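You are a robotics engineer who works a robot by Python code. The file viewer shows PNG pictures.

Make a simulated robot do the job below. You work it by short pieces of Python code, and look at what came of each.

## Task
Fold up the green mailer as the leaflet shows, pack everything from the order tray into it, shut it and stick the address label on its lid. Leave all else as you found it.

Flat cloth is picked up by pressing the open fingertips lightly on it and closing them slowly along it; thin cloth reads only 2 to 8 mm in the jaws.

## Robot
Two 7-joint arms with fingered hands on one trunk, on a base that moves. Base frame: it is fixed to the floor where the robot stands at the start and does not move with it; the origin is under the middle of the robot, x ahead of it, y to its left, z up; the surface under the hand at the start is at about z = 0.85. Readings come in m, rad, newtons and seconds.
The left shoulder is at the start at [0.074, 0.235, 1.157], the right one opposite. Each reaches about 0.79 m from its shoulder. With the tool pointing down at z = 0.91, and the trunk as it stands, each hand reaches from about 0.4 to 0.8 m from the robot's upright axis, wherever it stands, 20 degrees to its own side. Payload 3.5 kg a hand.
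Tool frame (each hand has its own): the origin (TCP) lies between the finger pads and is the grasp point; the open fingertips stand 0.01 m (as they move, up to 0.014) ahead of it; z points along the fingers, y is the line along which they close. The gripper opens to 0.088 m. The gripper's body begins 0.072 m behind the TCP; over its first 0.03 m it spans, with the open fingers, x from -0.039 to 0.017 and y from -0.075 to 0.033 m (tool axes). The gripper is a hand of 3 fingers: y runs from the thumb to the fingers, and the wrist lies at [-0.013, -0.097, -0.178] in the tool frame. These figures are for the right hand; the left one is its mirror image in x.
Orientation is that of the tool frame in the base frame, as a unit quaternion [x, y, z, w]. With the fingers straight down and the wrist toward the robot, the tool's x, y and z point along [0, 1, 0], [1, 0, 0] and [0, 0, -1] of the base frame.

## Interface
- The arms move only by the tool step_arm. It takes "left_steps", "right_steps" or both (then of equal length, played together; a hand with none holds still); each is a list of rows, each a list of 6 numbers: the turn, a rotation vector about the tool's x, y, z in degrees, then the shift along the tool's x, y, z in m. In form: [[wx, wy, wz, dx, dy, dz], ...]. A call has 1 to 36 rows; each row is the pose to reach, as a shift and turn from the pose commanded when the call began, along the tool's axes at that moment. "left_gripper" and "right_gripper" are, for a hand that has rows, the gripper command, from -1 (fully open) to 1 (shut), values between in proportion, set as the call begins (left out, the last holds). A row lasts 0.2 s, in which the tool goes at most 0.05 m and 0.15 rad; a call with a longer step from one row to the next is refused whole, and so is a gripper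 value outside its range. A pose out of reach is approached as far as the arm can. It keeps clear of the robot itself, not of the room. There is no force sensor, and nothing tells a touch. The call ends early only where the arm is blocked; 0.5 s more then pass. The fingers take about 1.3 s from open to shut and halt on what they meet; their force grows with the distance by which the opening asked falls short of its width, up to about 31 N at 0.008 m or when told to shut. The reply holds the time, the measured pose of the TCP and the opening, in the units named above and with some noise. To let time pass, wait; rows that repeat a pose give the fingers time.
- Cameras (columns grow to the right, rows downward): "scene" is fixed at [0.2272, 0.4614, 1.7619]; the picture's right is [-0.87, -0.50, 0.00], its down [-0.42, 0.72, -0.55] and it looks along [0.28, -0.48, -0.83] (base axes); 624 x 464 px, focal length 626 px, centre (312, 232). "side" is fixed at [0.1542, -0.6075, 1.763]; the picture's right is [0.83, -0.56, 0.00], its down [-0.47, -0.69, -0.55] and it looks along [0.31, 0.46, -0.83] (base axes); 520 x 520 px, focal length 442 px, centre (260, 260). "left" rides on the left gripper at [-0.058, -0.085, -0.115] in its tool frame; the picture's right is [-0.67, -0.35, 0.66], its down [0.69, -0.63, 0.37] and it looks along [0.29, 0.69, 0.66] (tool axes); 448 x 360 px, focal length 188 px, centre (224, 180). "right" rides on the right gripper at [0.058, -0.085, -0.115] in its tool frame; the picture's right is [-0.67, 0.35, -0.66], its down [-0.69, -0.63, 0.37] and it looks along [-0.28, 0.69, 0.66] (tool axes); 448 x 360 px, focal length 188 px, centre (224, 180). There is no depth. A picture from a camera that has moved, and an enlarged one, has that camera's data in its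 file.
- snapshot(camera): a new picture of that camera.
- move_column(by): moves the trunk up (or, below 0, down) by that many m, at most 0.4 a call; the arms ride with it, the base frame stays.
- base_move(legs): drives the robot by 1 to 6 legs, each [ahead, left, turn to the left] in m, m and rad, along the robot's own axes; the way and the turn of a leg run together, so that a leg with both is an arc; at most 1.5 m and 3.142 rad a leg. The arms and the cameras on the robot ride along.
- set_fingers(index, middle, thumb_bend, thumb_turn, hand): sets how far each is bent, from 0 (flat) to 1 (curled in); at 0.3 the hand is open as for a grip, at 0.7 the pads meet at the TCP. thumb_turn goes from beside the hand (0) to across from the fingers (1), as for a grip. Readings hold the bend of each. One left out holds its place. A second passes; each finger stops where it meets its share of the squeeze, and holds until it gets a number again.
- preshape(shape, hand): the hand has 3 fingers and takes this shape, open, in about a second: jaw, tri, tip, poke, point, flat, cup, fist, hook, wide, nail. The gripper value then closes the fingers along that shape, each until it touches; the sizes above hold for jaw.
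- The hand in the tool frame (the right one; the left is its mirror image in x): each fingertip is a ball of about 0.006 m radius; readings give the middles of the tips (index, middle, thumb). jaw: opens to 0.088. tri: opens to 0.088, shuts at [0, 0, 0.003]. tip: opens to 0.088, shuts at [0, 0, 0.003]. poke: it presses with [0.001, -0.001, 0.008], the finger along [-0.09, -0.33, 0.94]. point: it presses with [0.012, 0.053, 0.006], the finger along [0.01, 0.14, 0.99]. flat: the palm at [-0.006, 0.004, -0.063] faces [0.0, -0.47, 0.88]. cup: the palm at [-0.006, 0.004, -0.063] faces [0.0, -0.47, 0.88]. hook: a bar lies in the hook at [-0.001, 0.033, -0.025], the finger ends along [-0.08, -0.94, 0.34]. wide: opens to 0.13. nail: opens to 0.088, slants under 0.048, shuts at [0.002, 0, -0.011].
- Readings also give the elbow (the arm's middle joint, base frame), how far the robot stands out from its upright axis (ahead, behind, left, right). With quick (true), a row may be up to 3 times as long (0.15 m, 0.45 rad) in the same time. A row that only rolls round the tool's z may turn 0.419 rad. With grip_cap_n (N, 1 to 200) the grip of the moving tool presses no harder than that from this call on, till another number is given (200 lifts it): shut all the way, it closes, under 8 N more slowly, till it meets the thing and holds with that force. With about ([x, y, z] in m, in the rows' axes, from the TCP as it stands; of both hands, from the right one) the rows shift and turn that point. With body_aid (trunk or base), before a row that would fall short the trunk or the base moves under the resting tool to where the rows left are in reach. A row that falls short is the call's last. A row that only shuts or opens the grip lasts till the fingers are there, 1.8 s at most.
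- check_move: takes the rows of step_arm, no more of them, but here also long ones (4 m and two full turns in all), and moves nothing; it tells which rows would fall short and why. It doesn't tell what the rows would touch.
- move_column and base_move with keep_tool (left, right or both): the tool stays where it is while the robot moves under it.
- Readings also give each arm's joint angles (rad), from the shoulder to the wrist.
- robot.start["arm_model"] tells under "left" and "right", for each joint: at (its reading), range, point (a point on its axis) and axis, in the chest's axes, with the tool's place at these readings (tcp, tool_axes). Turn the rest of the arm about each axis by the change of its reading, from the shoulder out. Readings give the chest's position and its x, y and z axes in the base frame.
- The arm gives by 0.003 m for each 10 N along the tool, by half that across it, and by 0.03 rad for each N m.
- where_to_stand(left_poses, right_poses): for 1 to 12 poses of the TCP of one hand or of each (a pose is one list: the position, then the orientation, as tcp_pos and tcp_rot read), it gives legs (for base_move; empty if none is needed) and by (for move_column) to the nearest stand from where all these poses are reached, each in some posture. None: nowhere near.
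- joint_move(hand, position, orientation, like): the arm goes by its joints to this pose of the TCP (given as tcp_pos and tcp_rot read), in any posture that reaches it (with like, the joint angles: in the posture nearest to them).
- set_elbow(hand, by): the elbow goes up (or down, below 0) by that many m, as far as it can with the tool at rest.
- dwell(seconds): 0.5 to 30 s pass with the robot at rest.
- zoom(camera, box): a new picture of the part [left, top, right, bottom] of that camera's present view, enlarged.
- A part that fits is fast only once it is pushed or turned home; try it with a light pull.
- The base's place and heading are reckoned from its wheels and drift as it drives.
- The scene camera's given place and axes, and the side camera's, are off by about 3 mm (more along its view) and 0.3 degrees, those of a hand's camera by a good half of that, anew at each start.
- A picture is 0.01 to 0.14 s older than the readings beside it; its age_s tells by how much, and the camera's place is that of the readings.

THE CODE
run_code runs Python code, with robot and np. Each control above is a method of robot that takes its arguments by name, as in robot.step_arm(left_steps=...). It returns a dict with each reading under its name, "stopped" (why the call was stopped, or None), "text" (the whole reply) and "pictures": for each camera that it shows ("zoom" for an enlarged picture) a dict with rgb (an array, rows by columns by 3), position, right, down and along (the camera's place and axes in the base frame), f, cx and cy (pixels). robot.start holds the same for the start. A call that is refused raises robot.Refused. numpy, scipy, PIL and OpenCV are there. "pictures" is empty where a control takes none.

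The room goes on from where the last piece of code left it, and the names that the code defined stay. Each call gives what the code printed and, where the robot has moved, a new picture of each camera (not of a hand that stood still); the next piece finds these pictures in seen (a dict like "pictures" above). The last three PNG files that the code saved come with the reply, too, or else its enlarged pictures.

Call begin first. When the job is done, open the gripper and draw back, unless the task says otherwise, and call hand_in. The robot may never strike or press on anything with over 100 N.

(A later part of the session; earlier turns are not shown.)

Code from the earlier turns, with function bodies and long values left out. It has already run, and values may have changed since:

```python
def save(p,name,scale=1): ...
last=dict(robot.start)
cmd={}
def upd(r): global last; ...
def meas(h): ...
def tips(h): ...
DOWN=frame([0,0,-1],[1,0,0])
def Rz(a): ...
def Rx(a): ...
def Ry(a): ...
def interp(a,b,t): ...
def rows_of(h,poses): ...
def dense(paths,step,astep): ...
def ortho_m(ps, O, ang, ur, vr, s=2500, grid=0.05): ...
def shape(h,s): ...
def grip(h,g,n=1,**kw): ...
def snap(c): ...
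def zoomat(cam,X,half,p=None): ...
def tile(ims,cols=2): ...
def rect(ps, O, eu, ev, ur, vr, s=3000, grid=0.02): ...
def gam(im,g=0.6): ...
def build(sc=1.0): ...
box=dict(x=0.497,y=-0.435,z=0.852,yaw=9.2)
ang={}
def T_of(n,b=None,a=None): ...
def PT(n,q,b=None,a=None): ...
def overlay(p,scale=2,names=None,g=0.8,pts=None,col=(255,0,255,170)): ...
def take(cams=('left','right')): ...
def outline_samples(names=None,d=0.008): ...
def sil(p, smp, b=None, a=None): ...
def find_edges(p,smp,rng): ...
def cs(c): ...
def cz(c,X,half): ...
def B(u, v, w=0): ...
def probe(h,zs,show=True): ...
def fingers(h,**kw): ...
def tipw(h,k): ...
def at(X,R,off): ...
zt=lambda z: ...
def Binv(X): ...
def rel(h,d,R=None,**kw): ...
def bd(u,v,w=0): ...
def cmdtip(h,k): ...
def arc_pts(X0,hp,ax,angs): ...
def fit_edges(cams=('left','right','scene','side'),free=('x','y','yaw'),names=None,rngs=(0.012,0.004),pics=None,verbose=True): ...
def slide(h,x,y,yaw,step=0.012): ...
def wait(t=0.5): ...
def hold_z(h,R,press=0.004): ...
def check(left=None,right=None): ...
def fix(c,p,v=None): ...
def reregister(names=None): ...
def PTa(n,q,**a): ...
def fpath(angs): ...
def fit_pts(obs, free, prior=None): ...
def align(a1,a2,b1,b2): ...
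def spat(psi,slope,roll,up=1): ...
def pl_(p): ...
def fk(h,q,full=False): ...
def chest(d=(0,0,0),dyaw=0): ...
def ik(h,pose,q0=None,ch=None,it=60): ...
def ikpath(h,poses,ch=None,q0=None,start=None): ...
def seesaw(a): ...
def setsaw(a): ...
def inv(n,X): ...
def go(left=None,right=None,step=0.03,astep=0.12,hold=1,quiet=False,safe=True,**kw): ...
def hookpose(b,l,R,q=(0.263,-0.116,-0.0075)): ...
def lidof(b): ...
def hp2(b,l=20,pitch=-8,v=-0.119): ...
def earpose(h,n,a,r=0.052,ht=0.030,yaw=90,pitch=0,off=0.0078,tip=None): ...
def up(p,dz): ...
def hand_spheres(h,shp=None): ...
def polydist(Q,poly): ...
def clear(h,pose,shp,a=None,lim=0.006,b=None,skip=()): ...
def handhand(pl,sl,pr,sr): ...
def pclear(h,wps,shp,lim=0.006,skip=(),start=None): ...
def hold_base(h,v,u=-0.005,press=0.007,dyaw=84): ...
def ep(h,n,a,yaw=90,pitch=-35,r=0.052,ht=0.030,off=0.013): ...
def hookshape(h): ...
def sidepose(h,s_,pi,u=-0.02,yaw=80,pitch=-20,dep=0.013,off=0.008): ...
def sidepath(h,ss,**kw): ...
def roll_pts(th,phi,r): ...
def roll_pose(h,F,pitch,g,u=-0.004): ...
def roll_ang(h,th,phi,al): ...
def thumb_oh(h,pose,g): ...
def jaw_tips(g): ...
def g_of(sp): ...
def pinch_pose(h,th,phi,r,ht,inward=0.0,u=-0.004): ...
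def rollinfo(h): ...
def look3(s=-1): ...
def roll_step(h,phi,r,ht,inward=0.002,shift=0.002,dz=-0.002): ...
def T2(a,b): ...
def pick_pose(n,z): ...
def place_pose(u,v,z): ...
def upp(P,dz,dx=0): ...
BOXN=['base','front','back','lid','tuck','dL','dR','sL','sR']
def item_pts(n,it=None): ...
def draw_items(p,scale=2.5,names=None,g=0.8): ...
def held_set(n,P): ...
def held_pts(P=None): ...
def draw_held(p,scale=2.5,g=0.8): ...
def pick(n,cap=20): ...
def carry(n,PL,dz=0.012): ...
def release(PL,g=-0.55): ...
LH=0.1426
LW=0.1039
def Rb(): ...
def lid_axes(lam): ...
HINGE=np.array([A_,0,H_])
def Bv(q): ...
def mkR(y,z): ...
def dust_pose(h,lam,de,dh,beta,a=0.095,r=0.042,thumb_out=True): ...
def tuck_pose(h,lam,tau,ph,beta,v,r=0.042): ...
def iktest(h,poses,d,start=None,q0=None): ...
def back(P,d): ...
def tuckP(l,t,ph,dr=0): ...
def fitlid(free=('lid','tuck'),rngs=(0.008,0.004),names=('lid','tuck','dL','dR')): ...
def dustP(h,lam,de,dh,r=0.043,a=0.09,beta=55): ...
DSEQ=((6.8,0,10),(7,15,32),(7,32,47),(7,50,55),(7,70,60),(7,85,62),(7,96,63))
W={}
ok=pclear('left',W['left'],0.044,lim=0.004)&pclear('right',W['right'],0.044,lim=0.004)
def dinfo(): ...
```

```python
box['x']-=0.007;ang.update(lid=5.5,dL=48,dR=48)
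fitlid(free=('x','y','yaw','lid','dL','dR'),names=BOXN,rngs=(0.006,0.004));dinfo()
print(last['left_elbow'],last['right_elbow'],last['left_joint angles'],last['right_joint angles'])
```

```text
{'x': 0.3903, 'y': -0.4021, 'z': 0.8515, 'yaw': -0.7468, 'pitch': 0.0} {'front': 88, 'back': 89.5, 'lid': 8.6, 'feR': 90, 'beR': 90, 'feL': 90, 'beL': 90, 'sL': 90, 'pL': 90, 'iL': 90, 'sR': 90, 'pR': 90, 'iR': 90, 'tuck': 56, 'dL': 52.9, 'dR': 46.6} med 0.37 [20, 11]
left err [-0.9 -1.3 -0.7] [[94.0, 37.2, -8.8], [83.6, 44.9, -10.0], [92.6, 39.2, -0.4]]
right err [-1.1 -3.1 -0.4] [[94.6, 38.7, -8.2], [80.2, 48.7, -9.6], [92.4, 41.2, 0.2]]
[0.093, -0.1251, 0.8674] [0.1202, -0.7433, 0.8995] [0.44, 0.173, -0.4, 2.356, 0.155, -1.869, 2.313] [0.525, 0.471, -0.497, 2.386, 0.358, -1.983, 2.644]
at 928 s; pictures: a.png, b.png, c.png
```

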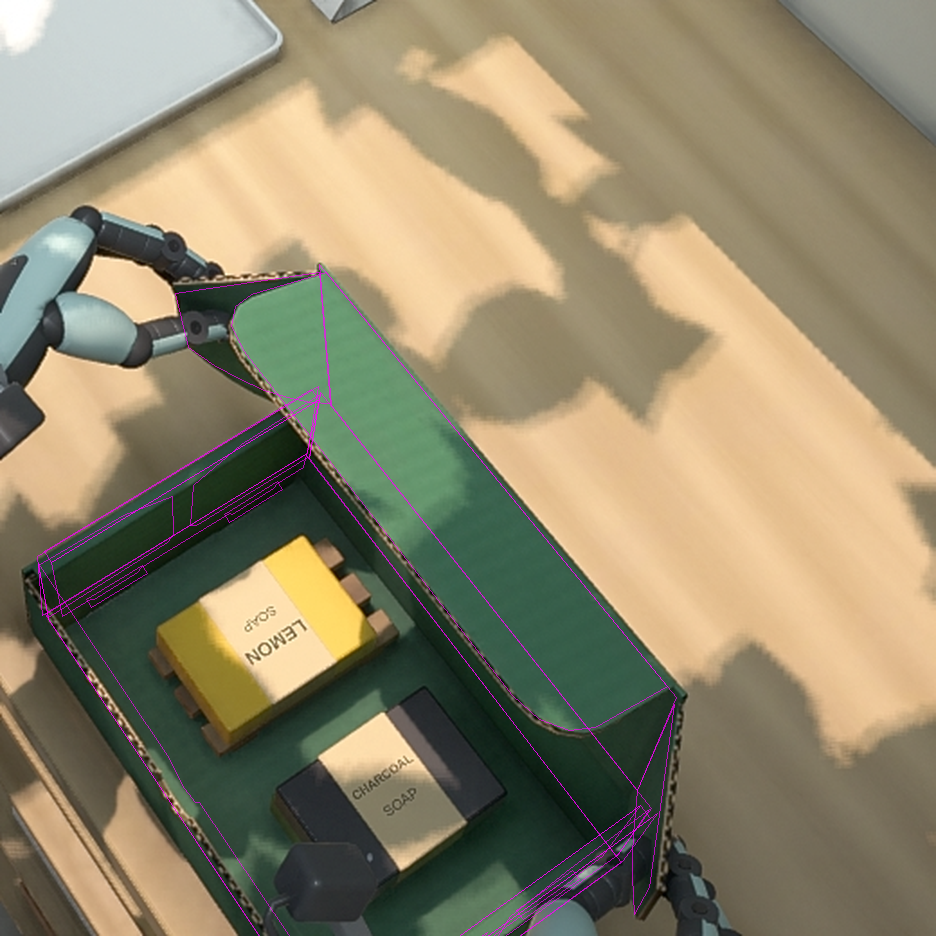

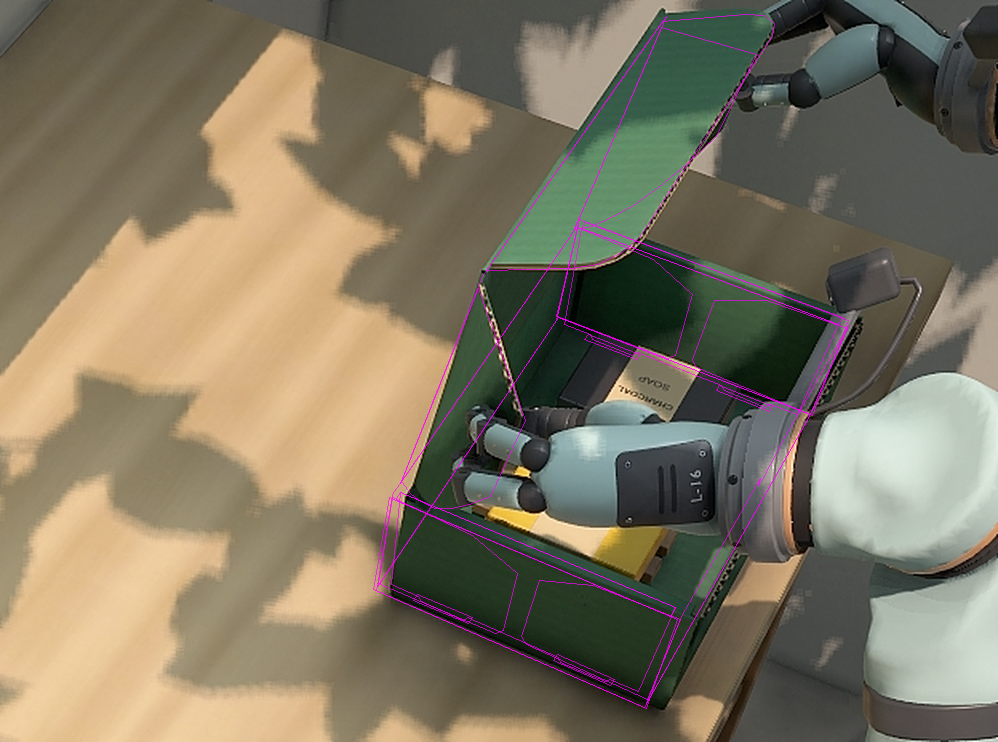

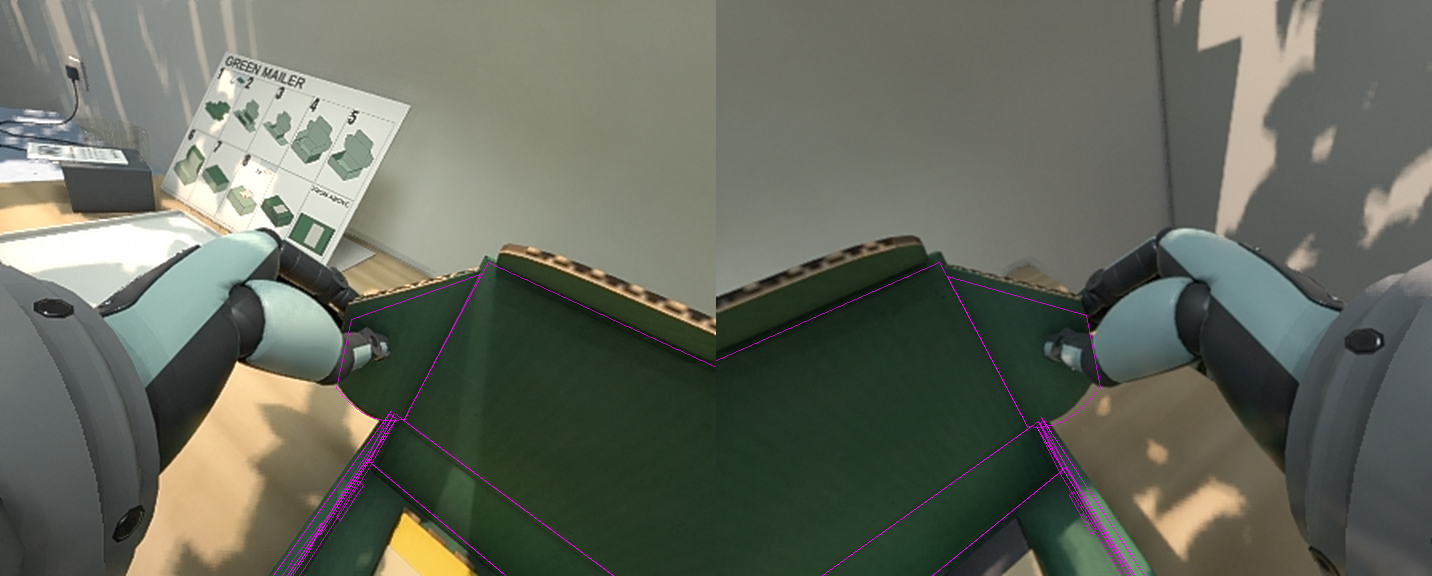

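```python
box.update(x=0.3925,y=-0.4031,yaw=-0.1)
S=((7,70,60),(7,85,62),(7,95,63))
go(left=[dustP('left',*k,r=0.040) for k in S],right=[dustP('right',*k,r=0.042) for k in S],step=0.005,astep=0.06)
ang.update(dL=92,dR=92,lid=7)
X=PT('tuck',[0.30,0,0]);pics=[cz('side',X,100),cz('scene',X+[0,0.08,-0.08],100)]
save(overlay(pics[0],1.8),'a.png');save(overlay(pics[1],1.6),'b.png');save(tile([overlay(cs('left'),1.6),overlay(cs('right'),1.6)]),'c.png');dinfo()
print(last['left_elbow'],last['right_elbow'])
```

```text
left at [ 0.4133 -0.2974  1.0068] err mm [-0.8  3.1  0.6] ang 1.5 w 0.0021
right at [ 0.4119 -0.5119  1.0064] err mm [ 0.1 -6.3  0.4] ang 1.5 w 0.0002
left err [-0.8  3.1  0.6] [[94.4, 35.5, -7.9], [84.7, 44.2, -10.8], [94.0, 41.3, 0.9]]
right err [ 0.1 -6.3  0.4] [[93.4, 36.7, -9.6], [83.7, 44.7, -13.0], [93.4, 43.8, -0.3]]
[0.0971, -0.168, 0.8662] [0.1124, -0.6594, 0.8723]
at 930 s; pictures: scene, right, left, side, a.png, b.png, c.png
```

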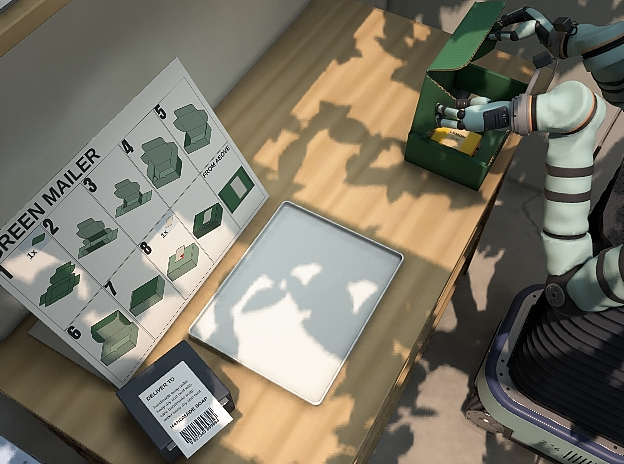

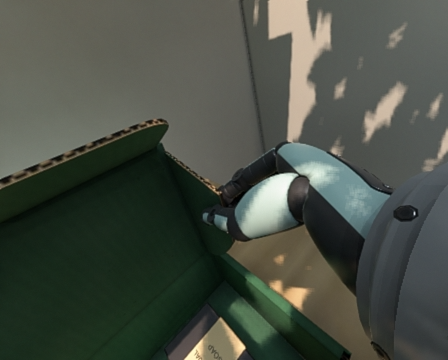

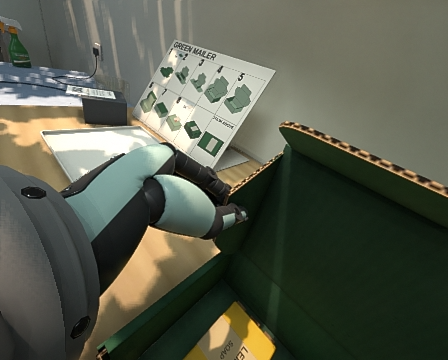

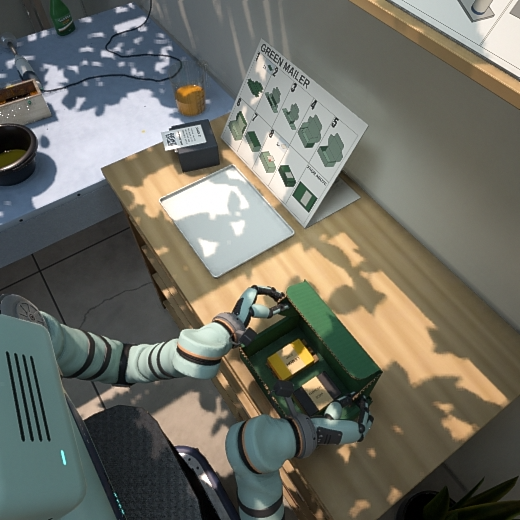

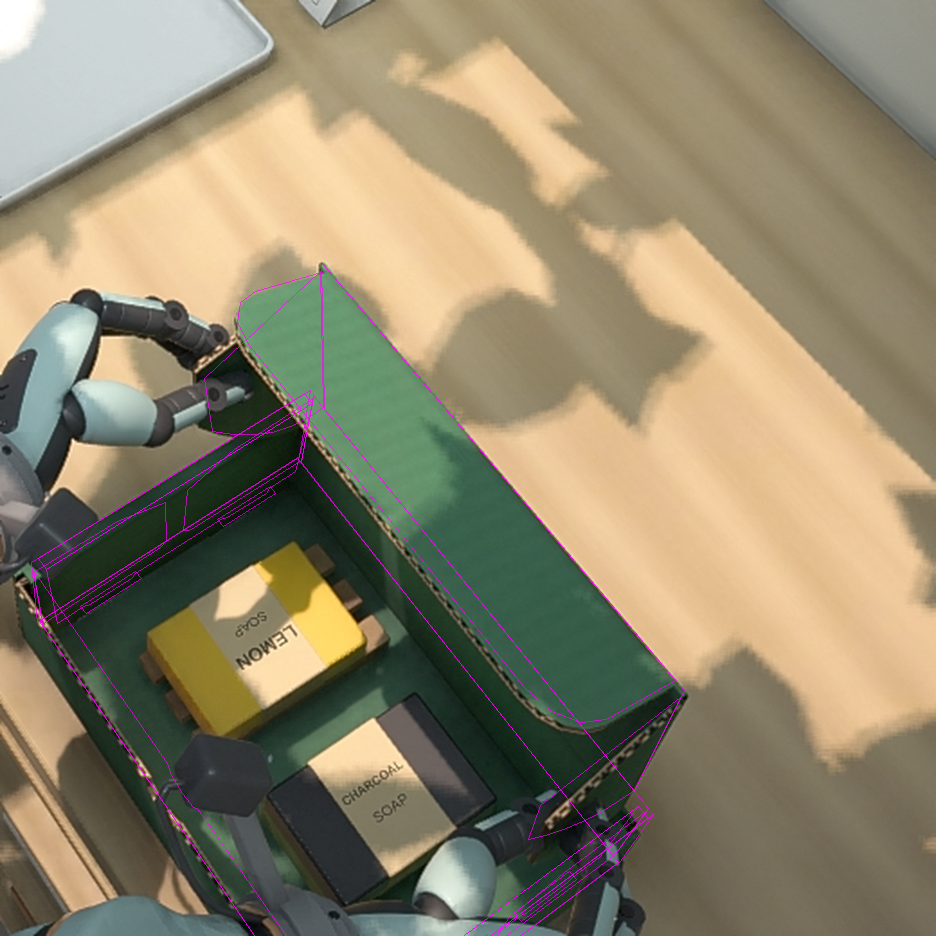

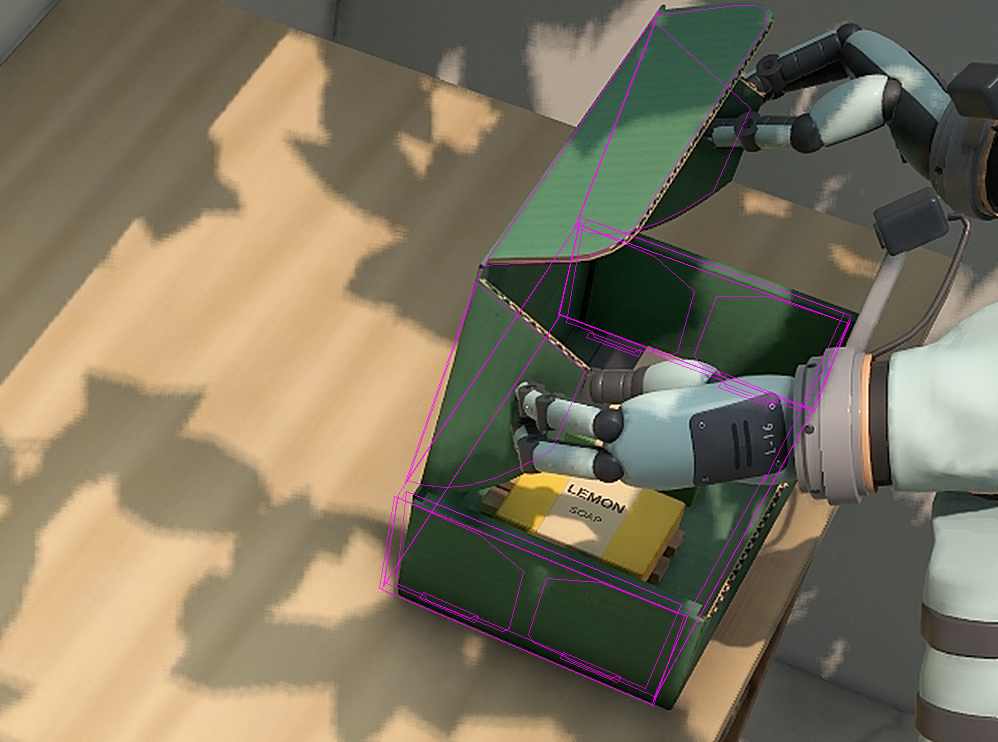

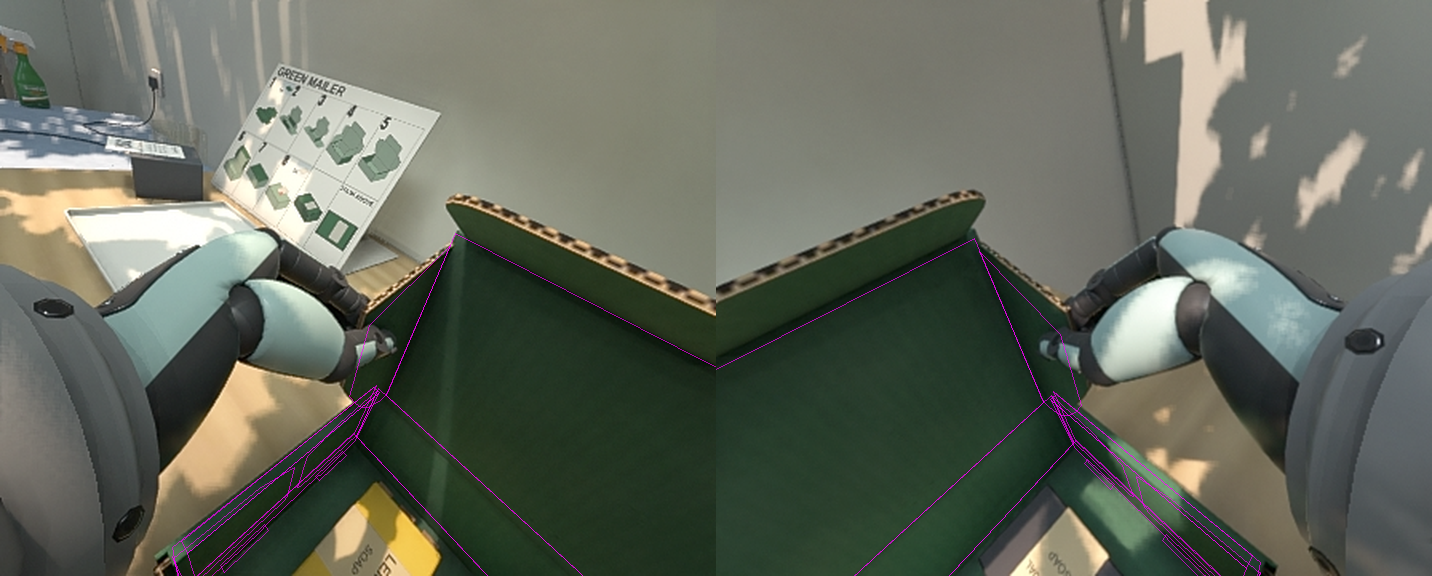

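```python
go(left=dustP('left',7,100,63,r=0.040),right=dustP('right',7,102,63,r=0.042),step=0.005,astep=0.06);dinfo()
go(left=dustP('left',7,66,58,r=0.041),right=dustP('right',7,66,58,r=0.043),step=0.006,astep=0.06,quiet=True)
r=upd(robot.step_arm(left_steps=[[0]*6],right_steps=[[0]*6],left_gripper=0,right_gripper=0));wait(0.7)
ang.update(dL=55,dR=55,lid=7)
W={}
for h,s in (('left',1),('right',-1)):
    Q=back(dustP(h,7,58,52),0.045)
    W[h]=[Q,(B(-0.02,s*0.21,0.19),Rz(-s*30)*Ry(-10)*DOWN),(B(-0.0,s*0.19,0.19),Rz(-s*65)*Ry(-8)*DOWN)]
ok=pclear('left',W['left'],0.044,lim=0.003)&pclear('right',W['right'],0.044,lim=0.003)
if ok: go(left=W['left'],right=W['right'],step=0.02,astep=0.09)
box['x']-=0.007
fitlid(free=('x','y','yaw','lid','tuck','dL','dR'),names=BOXN,rngs=(0.008,0.005,0.003))
```

```text
left at [ 0.414  -0.3017  1.0072] err mm [-0.6  2.3  0.9] ang 1.9 w 0.0023
right at [ 0.4112 -0.5075  1.006 ] err mm [-1.4 -7.  -0.1] ang 1.8 w 0.0008
left err [-0.6  2.3  0.9] [[94.7, 35.0, -3.6], [85.0, 43.6, -6.5], [94.3, 40.7, 5.3]]
right err [-1.4 -7.  -0.1] [[93.7, 36.7, -5.1], [83.4, 45.6, -8.6], [93.1, 44.7, 4.0]]
left path clear
right path clear
Traceback (most recent call last):
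  File "code143", line 10, in <module>
    if ok: go(left=W['left'],right=W['right'],step=0.02,astep=0.09)
           ~~^^^^^^^^^^^^^^^^^^^^^^^^^^^^^^^^^^^^^^^^^^^^^^^^^^^^^^
  File "code46", line 11, in go
    if 'every row is in reach' not in t or 'fall short' in t: raise RuntimeError('not moved; of %d rows: '%len(idx)+t.split('fingertips at')[0])
                                                              ^^^^^^^^^^^^^^^^^^^^^^^^^^^^^^^^^^^^^^^^^^^^^^^^^^^^^^^^^^^^^^^^^^^^^^^^^^^^^^^^^^
RuntimeError: not moved; of 29 rows: left hand would fall short: row 3, 4, 5, 6, 7, 8, 9, 10, 11, 12, 13, 14, 15, 16, 17, 18, 19, 20, 21, 22, 23, 24, 25, 26, 27, 28, 29 (row 3: joint 4 at its end (1 is at the shoulder); short by 0.004 m and 0.017 rad; another posture of the arm reaches the last pose; with body_aid the robot looks for a place from which the rows are in reach)
right hand would fall short: row 3, 4, 5, 6, 7, 8, 9, 10, 11, 12, 13, 14, 15, 16, 17, 18, 19, 20, 21, 22, 23, 24, 25, 26, 27, 28, 29 (row 3: joint 4 at its end (1 is at the shoulder); short by 0.009 m and 0.017 rad; another posture of the arm reaches the last pose; with body_aid the robot looks for a place from which the rows are in reach)
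left
at 935 s; pictures: scene, right, left, side
```

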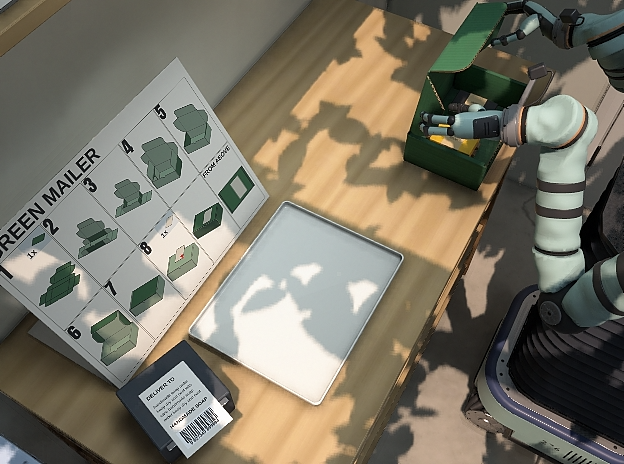

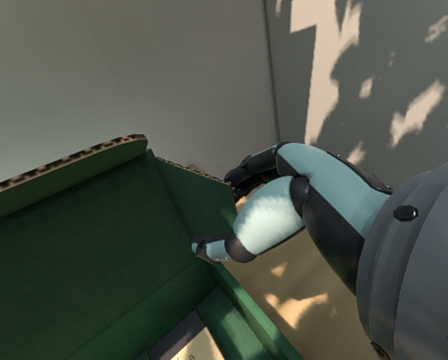

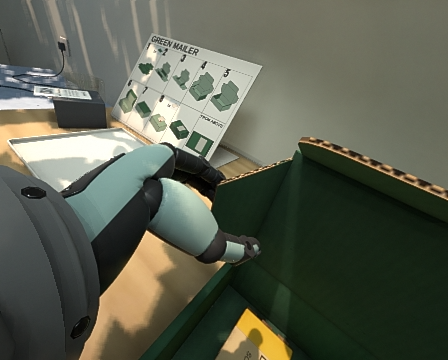

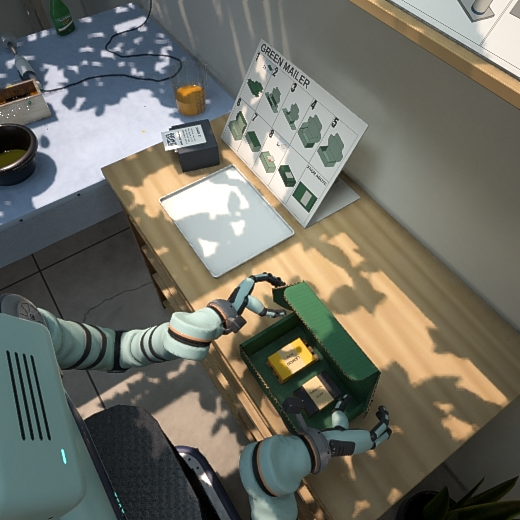

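```python
box['x']=0.3925
W={}
for h,s in (('left',1),('right',-1)):
    W[h]=[dustP(h,7,58,42,r=0.056),dustP(h,7,55,25,r=0.085),(B(0.0,s*0.20,0.19),Rz(-s*40)*Ry(-15)*DOWN),(B(-0.0,s*0.20,0.19),Rz(-s*65)*Ry(-8)*DOWN)]
print(check(left=W['left'],right=W['right']))
box['x']-=0.007;ang.update(dL=58,dR=58,lid=5)
ok=pclear('left',W['left'],0.044,lim=0.002)&pclear('right',W['right'],0.044,lim=0.002)
if ok: 
    go(left=W['left'],right=W['right'],step=0.015,astep=0.08)
    fitlid(free=('x','y','yaw','lid','tuck','dL','dR'),names=BOXN,rngs=(0.008,0.005,0.003))
```

```text
every row is in reach
left path clear
right path clear
left at [ 0.3931 -0.2049  1.0404] err mm [ 0.3 -1.8 -1.1] ang 0.3 w 0.044
right at [ 0.3922 -0.6029  1.0407] err mm [ 0.   0.2 -0.8] ang 0.2 w 0.0426
{'x': 0.3923, 'y': -0.4039, 'z': 0.8515, 'yaw': 0.5119, 'pitch': 0.0} {'front': 88, 'back': 89.5, 'lid': 8.8, 'feR': 90, 'beR': 90, 'feL': 90, 'beL': 90, 'sL': 90, 'pL': 90, 'iL': 90, 'sR': 90, 'pR': 90, 'iR': 90, 'tuck': 53.7, 'dL': 59.4, 'dR': 64.3} med 0.51 [25, 4]
at 941 s; pictures: scene, right, left, side, a.png, b.png, c.png
```

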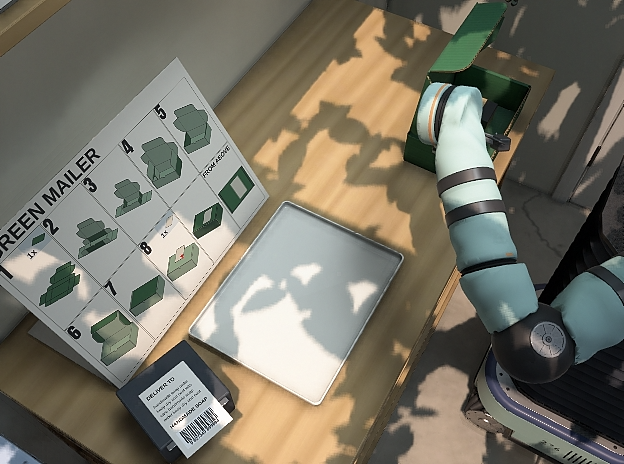

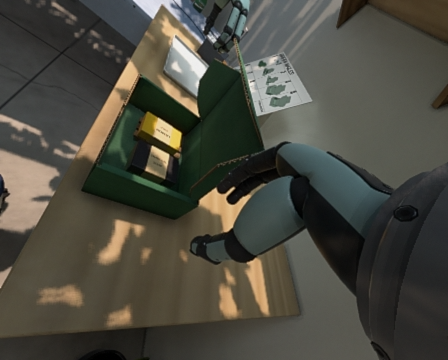

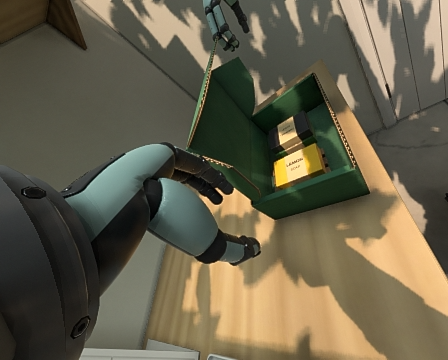

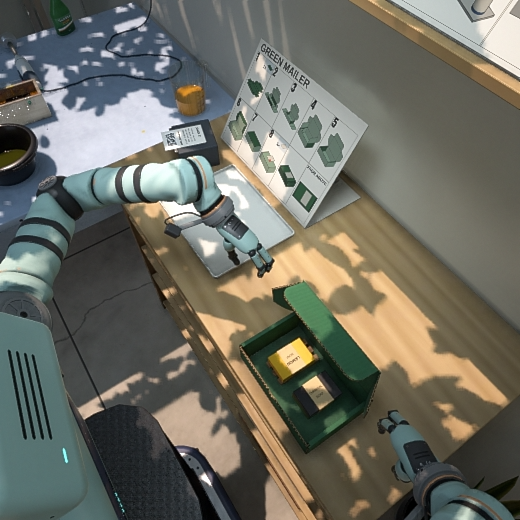

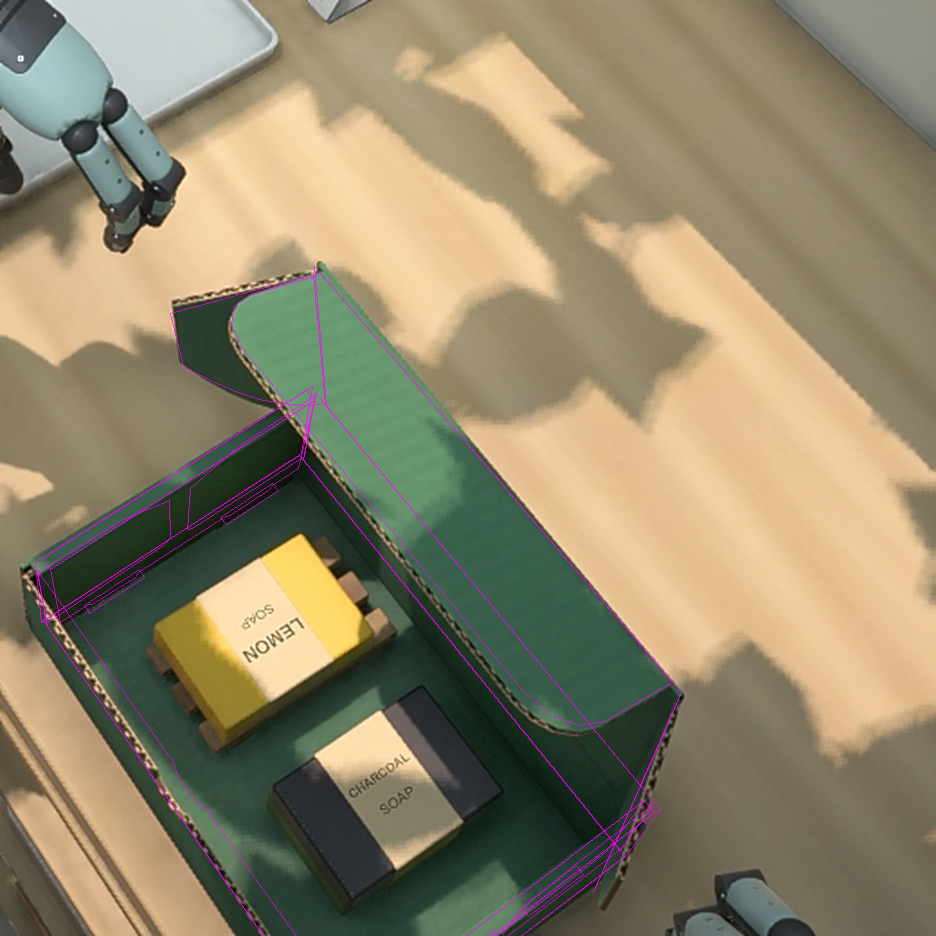

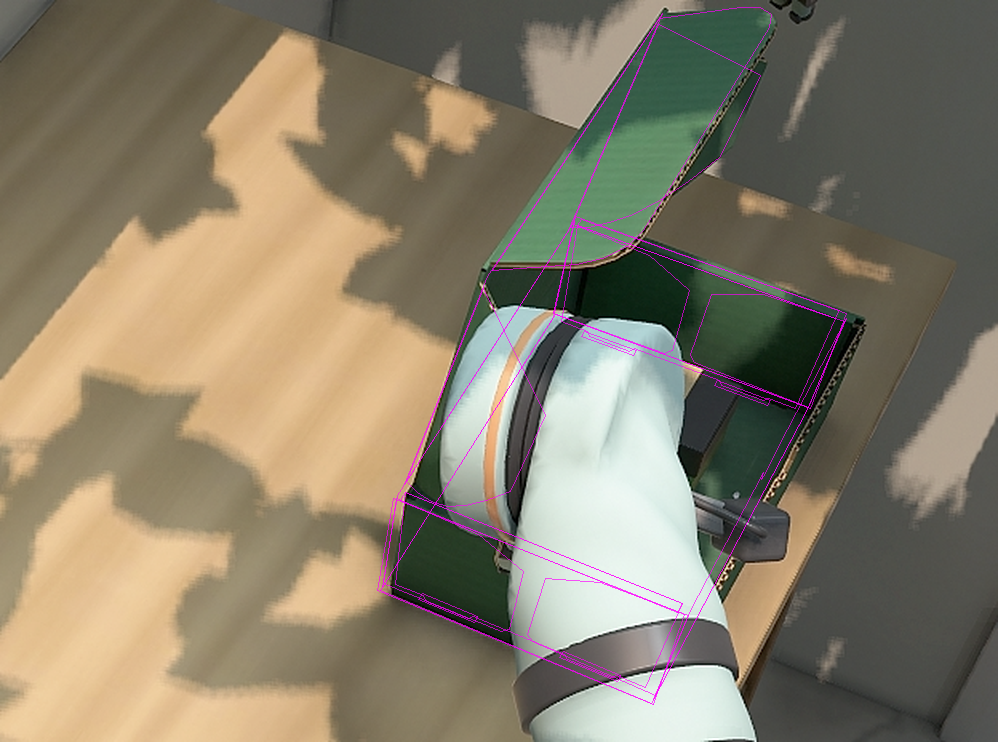

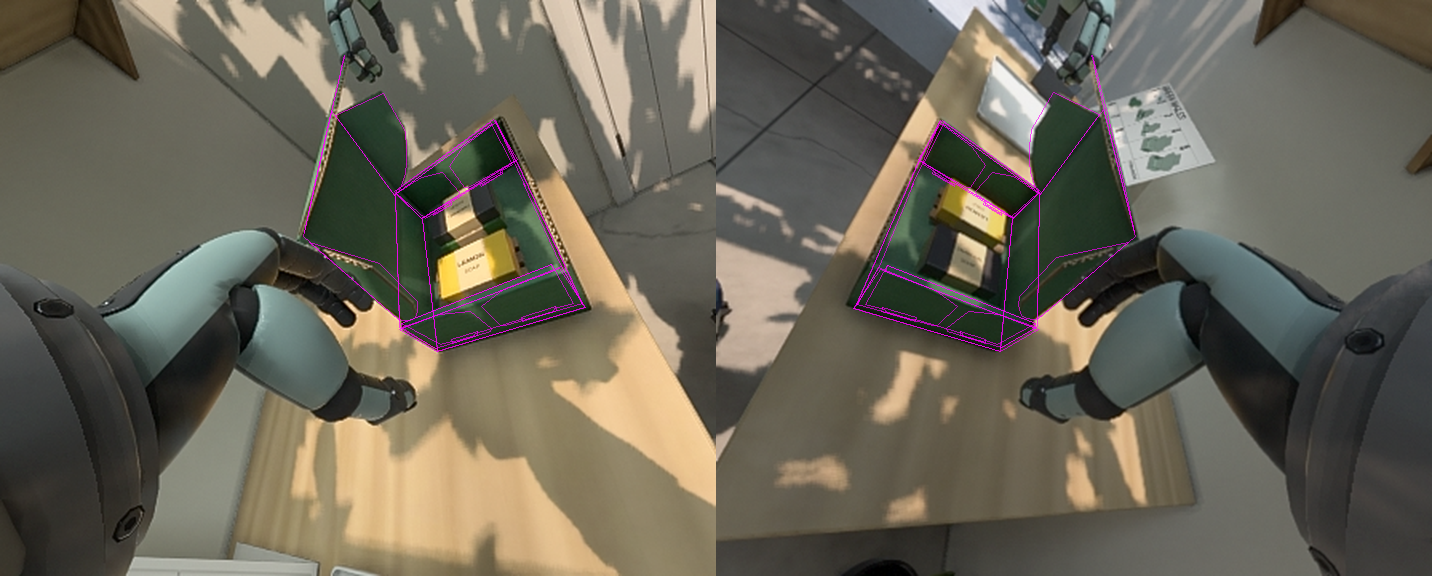

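```python
box.update(x=0.386,y=-0.4031,yaw=0.0);ang.update(lid=6.5,dL=59,dR=60,tuck=57)
WALLS=['base','front','back','sL','sR']
pics=[cs('scene'),cs('side'),cz('left',B(0,0,0.08),110),cz('right',B(0,0,0.08),110)]
fit_edges(pics=pics[:2],names=WALLS,rngs=(0.005,0.003))
fit_edges(pics=pics[2:],names=WALLS,rngs=(0.005,0.003))
save(overlay(pics[2],2.5),'a.png');save(overlay(pics[3],2.5),'b.png');save(overlay(cz('side',B(0,0,0.1),100),2),'c.png')
```

```text
Traceback (most recent call last):
  File "code145", line 4, in <module>
    fit_edges(pics=pics[:2],names=WALLS,rngs=(0.005,0.003))
    ~~~~~~~~~^^^^^^^^^^^^^^^^^^^^^^^^^^^^^^^^^^^^^^^^^^^^^^
  File "code24", line 23, in fit_edges
    o=least_squares(rs,x0,loss='soft_l1',f_scale=0.7,x_scale=[0.001 if k in 'xyz' else 0.5 for k in free])
  File "code24", line 21, in rs
    return np.concatenate(out)
           ~~~~~~~~~~~~~~^^^^^
ValueError: need at least one array to concatenate
at 941 s; pictures: 1354_zoom.png, 1356_zoom.png
```

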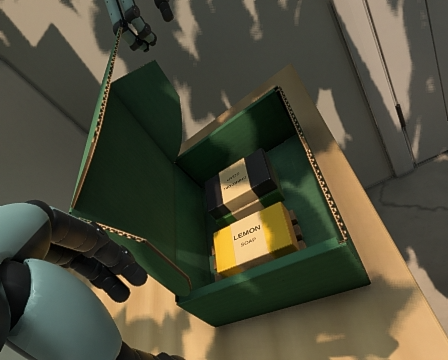

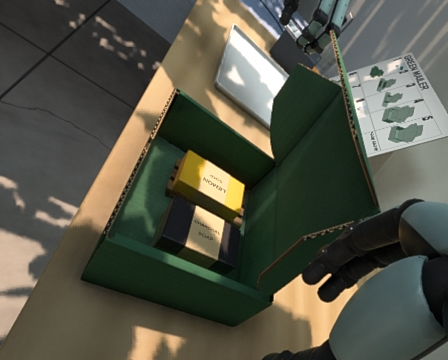

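```python
zl=cz('left',B(0,0,0.08),100);zr=cz('right',B(0,0,0.08),100);zs=cz('side',B(0,0,0.1),95)
save(overlay(zl,2.5,g=0.65),'a.png');save(overlay(zr,2.5,g=0.65),'b.png');save(overlay(zs,2),'c.png')
```

```text
at 941 s; pictures: a.png, b.png, c.png
```

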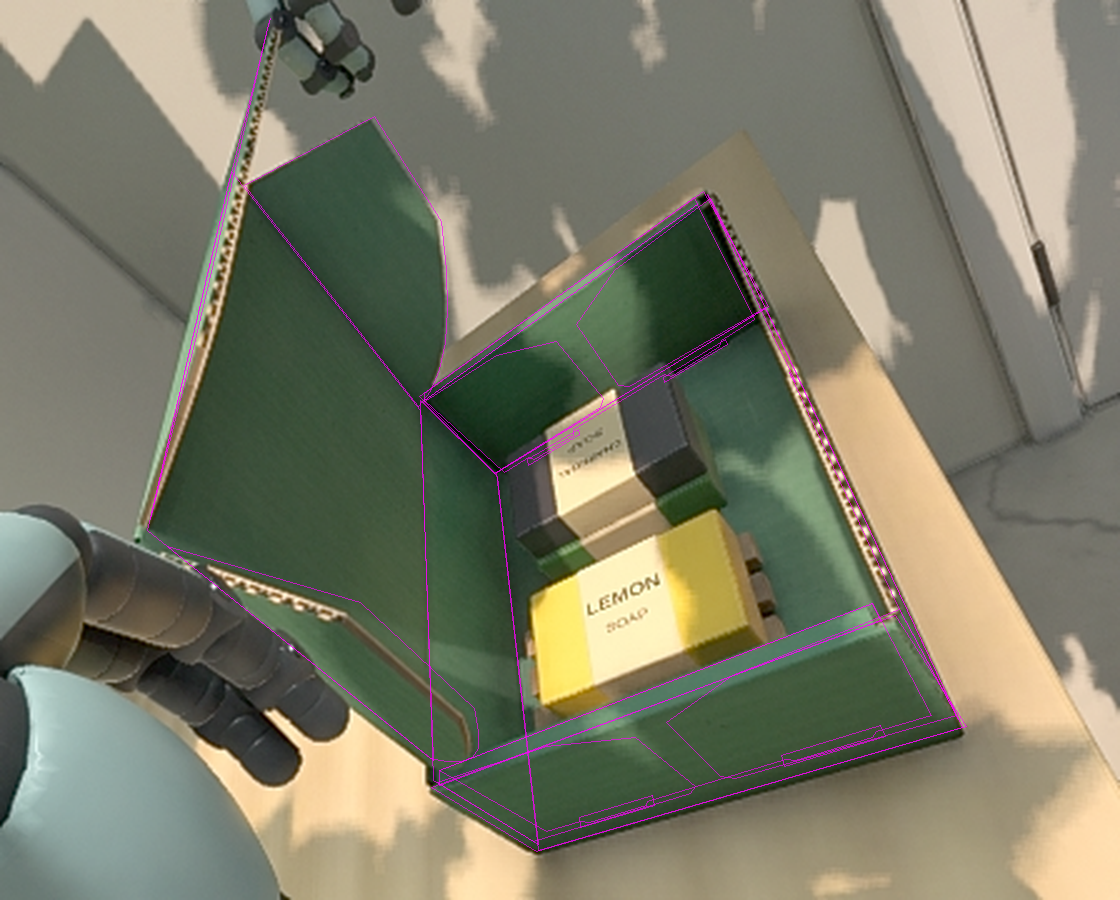

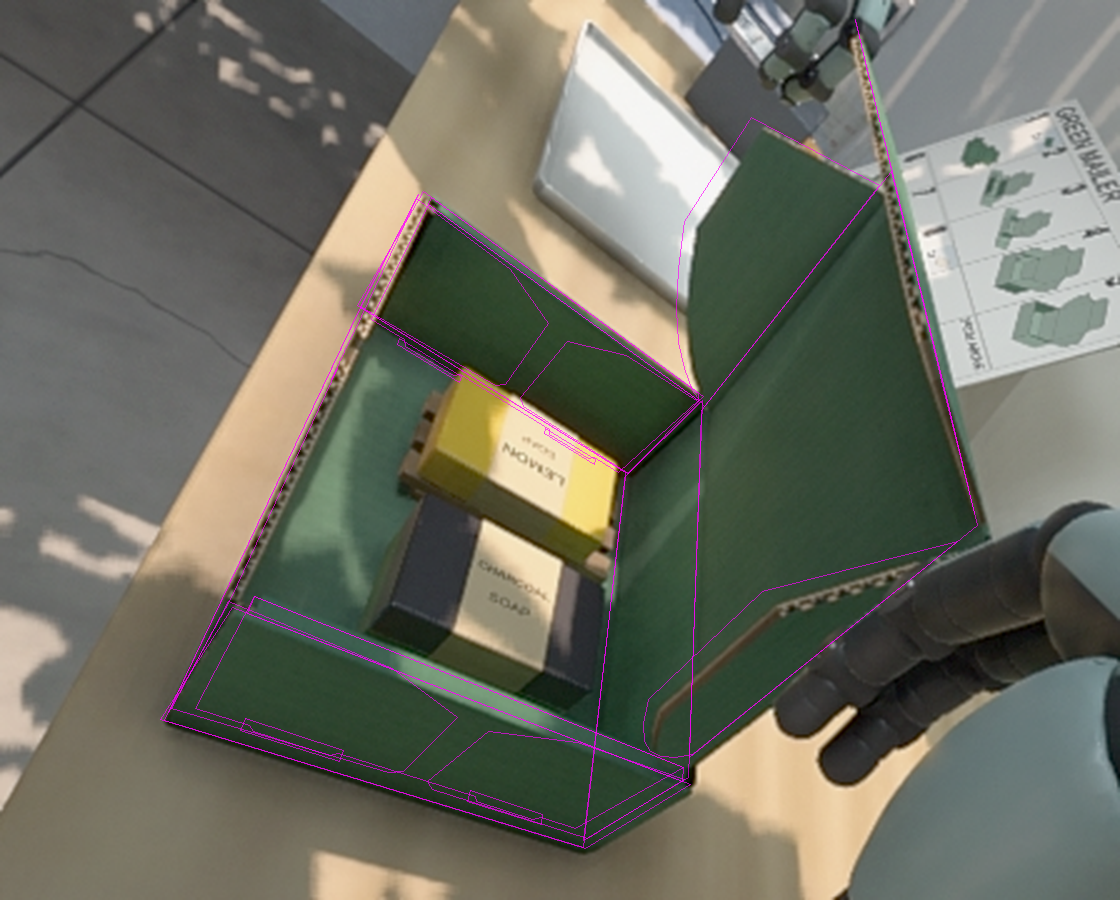

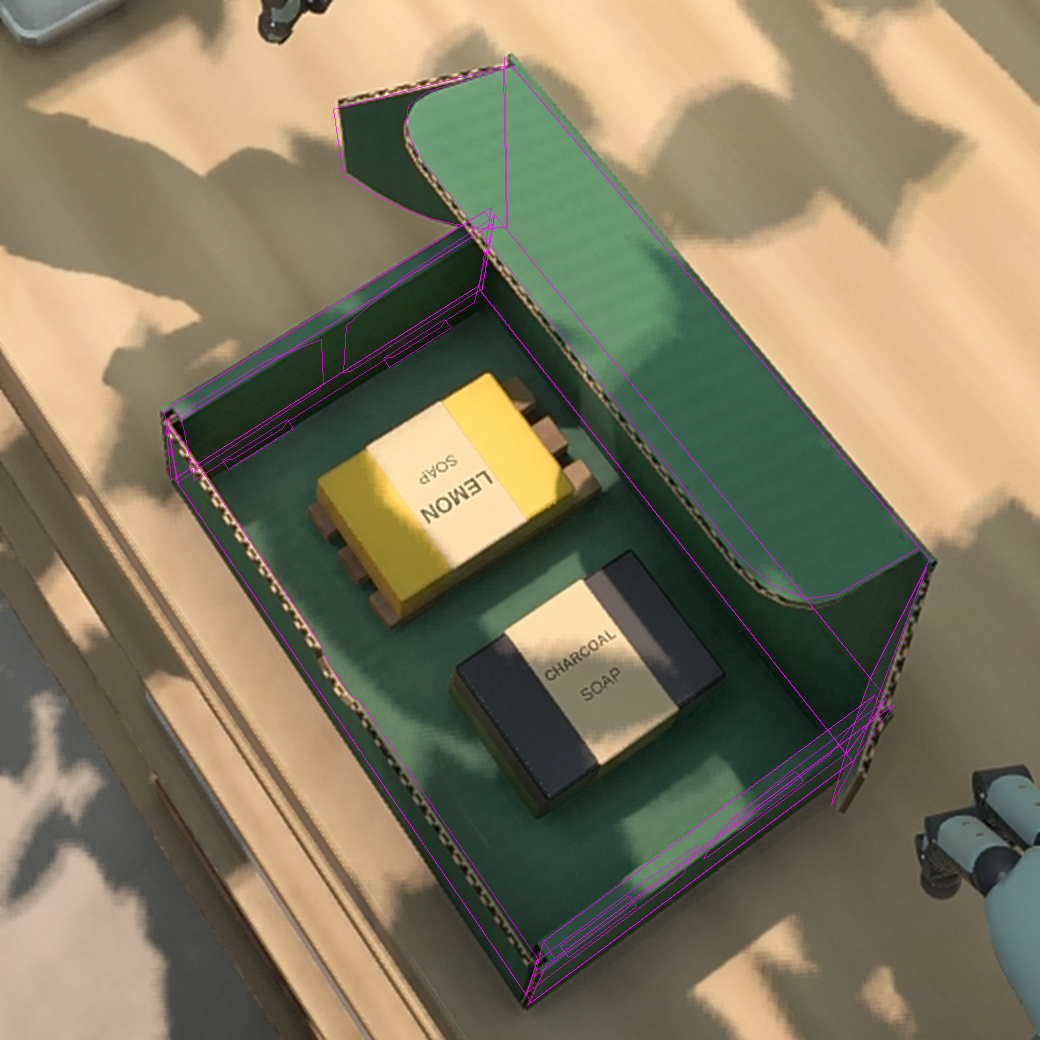

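```python
ang.update(lid=5.7,dL=58,dR=57,tuck=58)
def clampP(h,lam,gam_,vt=0.1100,g=0.08,a=0.100,rt=0.032,dn=0.0):
    s=1 if h=='left' else -1;ea,en=lid_axes(lam);ev=np.array([0,s,0.]);half,z=jaw_tips(g);c=np.radians(gam_)
    # find the pinch-line slope so that the nearer finger just touches the lid
    tx=np.array([0.005,-0.009])*(1 if h=='right' else -1)
    best=None
    for k in np.radians(np.arange(20,80,0.25)):
        y=-np.cos(k)*ev+np.sin(k)*en;d=-np.sin(k)*ev-np.cos(k)*en;zz=np.cos(c)*d-np.sin(c)*ea;x=np.cross(y,zz)
        n=-rt+2*half*np.sin(k)+(tx*(x@en)).min()
        if best is None or abs(n-0.0068)<best[0]: best=(abs(n-0.0068),y,zz)
    R=mkR(best[1],best[2]);T=HINGE+a*ea+vt*ev+(dn-rt)*en
    return (Bv(T)-R.apply([0,-half,z]),R)
for lam,gs in ((6,(40,50,60)),(30,(30,40,50)),(62,(15,25,35))):
    for gm in gs:
        P=clampP('right',lam,gm);Pl=clampP('left',lam,gm)
        o=iktest('right',[P],(0,0,0),cmd['right'])[0]
        print(lam,gm,clear('right',P,0.0405,{'lid':lam,'dR':92,'dL':92},lim=0.005),'| e %.3f'%o[1],np.round(o[0],2),'wrist',np.round(o[2][5],2),handhand(Pl,0.04,P,0.04))
```

```text
6 40 index-lid:1 indextip-lid:-4 middletip-lid:2 thumb-dR:4 thumbtip-dR:-0 | e 0.000 [ 1.09  1.   -0.75  1.57  2.4  -1.16  0.39] wrist [ 0.45 -0.67  1.13] indextip/indextip 138 mm
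6 50 index-lid:-0 indextip-lid:-4 middletip-lid:3 thumb-dR:4 thumbtip-dR:-0 | e 0.000 [ 1.13  1.04 -0.78  1.67  2.2  -1.12  0.49] wrist [ 0.43 -0.66  1.15] indextip/indextip 138 mm
6 60 index-lid:-1 indextip-lid:-4 middletip-lid:4 thumb-dR:3 thumbtip-dR:-0 | e 0.000 [ 1.18  1.06 -0.81  1.77  2.01 -1.12  0.61] wrist [ 0.41 -0.64  1.17] indextip/indextip 138 mm
30 30 index-lid:2 indextip-lid:-4 middletip-lid:1 thumb-dR:5 thumbtip-dR:-0 | e 0.000 [ 0.81  1.02 -0.58  1.82  2.29 -0.92  0.05] wrist [ 0.39 -0.68  1.09] indextip/indextip 139 mm
30 40 index-lid:1 indextip-lid:-4 middletip-lid:2 thumb-dR:4 thumbtip-dR:-0 | e 0.000 [ 0.83  1.09 -0.6   1.94  2.02 -0.82  0.19] wrist [ 0.36 -0.67  1.1 ] indextip/indextip 138 mm
30 50 index-lid:0 indextip-lid:-4 middletip-lid:3 thumb-dR:4 thumbtip-dR:-0 | e 0.000 [ 0.85  1.13 -0.64  2.06  1.69 -0.77  0.42] wrist [ 0.34 -0.66  1.12] indextip/indextip 138 mm
62 15 index-lid:3 indextip-lid:-4 middletip-lid:-1 thumbtip-dR:-0 | e 0.000 [ 0.54  0.87 -0.41  1.85  2.41 -0.98 -0.58] wrist [ 0.36 -0.69  1.01] indextip/indextip 139 mm
62 25 index-lid:2 indextip-lid:-4 middletip-lid:0 thumbtip-dR:-0 | e 0.000 [ 0.47  0.91 -0.39  1.98  2.17 -0.79 -0.56] wrist [ 0.33 -0.69  1.02] indextip/indextip 139 mm
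62 35 index-lid:2 indextip-lid:-4 middletip-lid:2 thumb-dR:5 thumbtip-dR:-0 | e 0.000 [ 0.42  0.96 -0.42  2.11  1.85 -0.58 -0.47] wrist [ 0.3  -0.68  1.02] indextip/indextip 139 mm
at 941 s; pictures: none, as the robot has not moved
```

```python
W={}
for h in ('left','right'):
    W[h]=[clampP(h,6,42,vt=0.20,dn=0.008,a=0.12),clampP(h,6,42,vt=0.165,dn=0.006),clampP(h,6,42,vt=0.140,dn=0.003)]
print(check(left=W['left']+[clampP('left',l,g_) for l,g_ in ((6,42),(30,32),(62,18))],right=W['right']+[clampP('right',l,g_) for l,g_ in ((6,42),(30,32),(62,18))]))
ok=pclear('left',W['left'],0.0405,lim=-0.003)&pclear('right',W['right'],0.0405,lim=-0.003)
if ok: go(left=W['left'],right=W['right'],left_gripper=0.08,right_gripper=0.08,step=0.015,astep=0.08)
def linfo():
    ea,en=lid_axes(ang['lid']-0.5)
    for h in ('left','right'):
        T=np.array([Binv(t)-HINGE for t in tips(h)]);print(h,'err',np.round((meas(h)[0]-cmd[h][0])*1000,1),'(a,v,n)',np.round(np.c_[T@ea,T[:,1],T@en]*1000,1).tolist())
def views():
    X=B(0,0,0.1);save(overlay(cz('side',X,95),2),'a.png');save(overlay(cz('scene',X,95),1.6),'b.png');save(tile([overlay(cs('left'),1.6,g=0.7),overlay(cs('right'),1.6,g=0.7)]),'c.png')
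linfo();views()
```

```text
every row is in reach
left path clear
right path clear
left at [ 0.4415 -0.2796  1.0218] err mm [-0.6 -1.3  0.8] ang 0.2 w 0.0398
right at [ 0.4436 -0.5272  1.0195] err mm [ 1.5  0.7 -1.5] ang 0.4 w 0.0407
left err [-0.6 -1.3  0.8] (a,v,n) [[105.2, 103.4, 7.1], [94.3, 109.8, 13.1], [102.2, 138.5, -30.6]]
right err [ 1.5  0.7 -1.5] (a,v,n) [[103.0, -102.6, 9.7], [92.0, -109.7, 16.0], [98.6, -140.2, -28.7]]
at 945 s; pictures: scene, right, left, side, a.png, b.png, c.png
```

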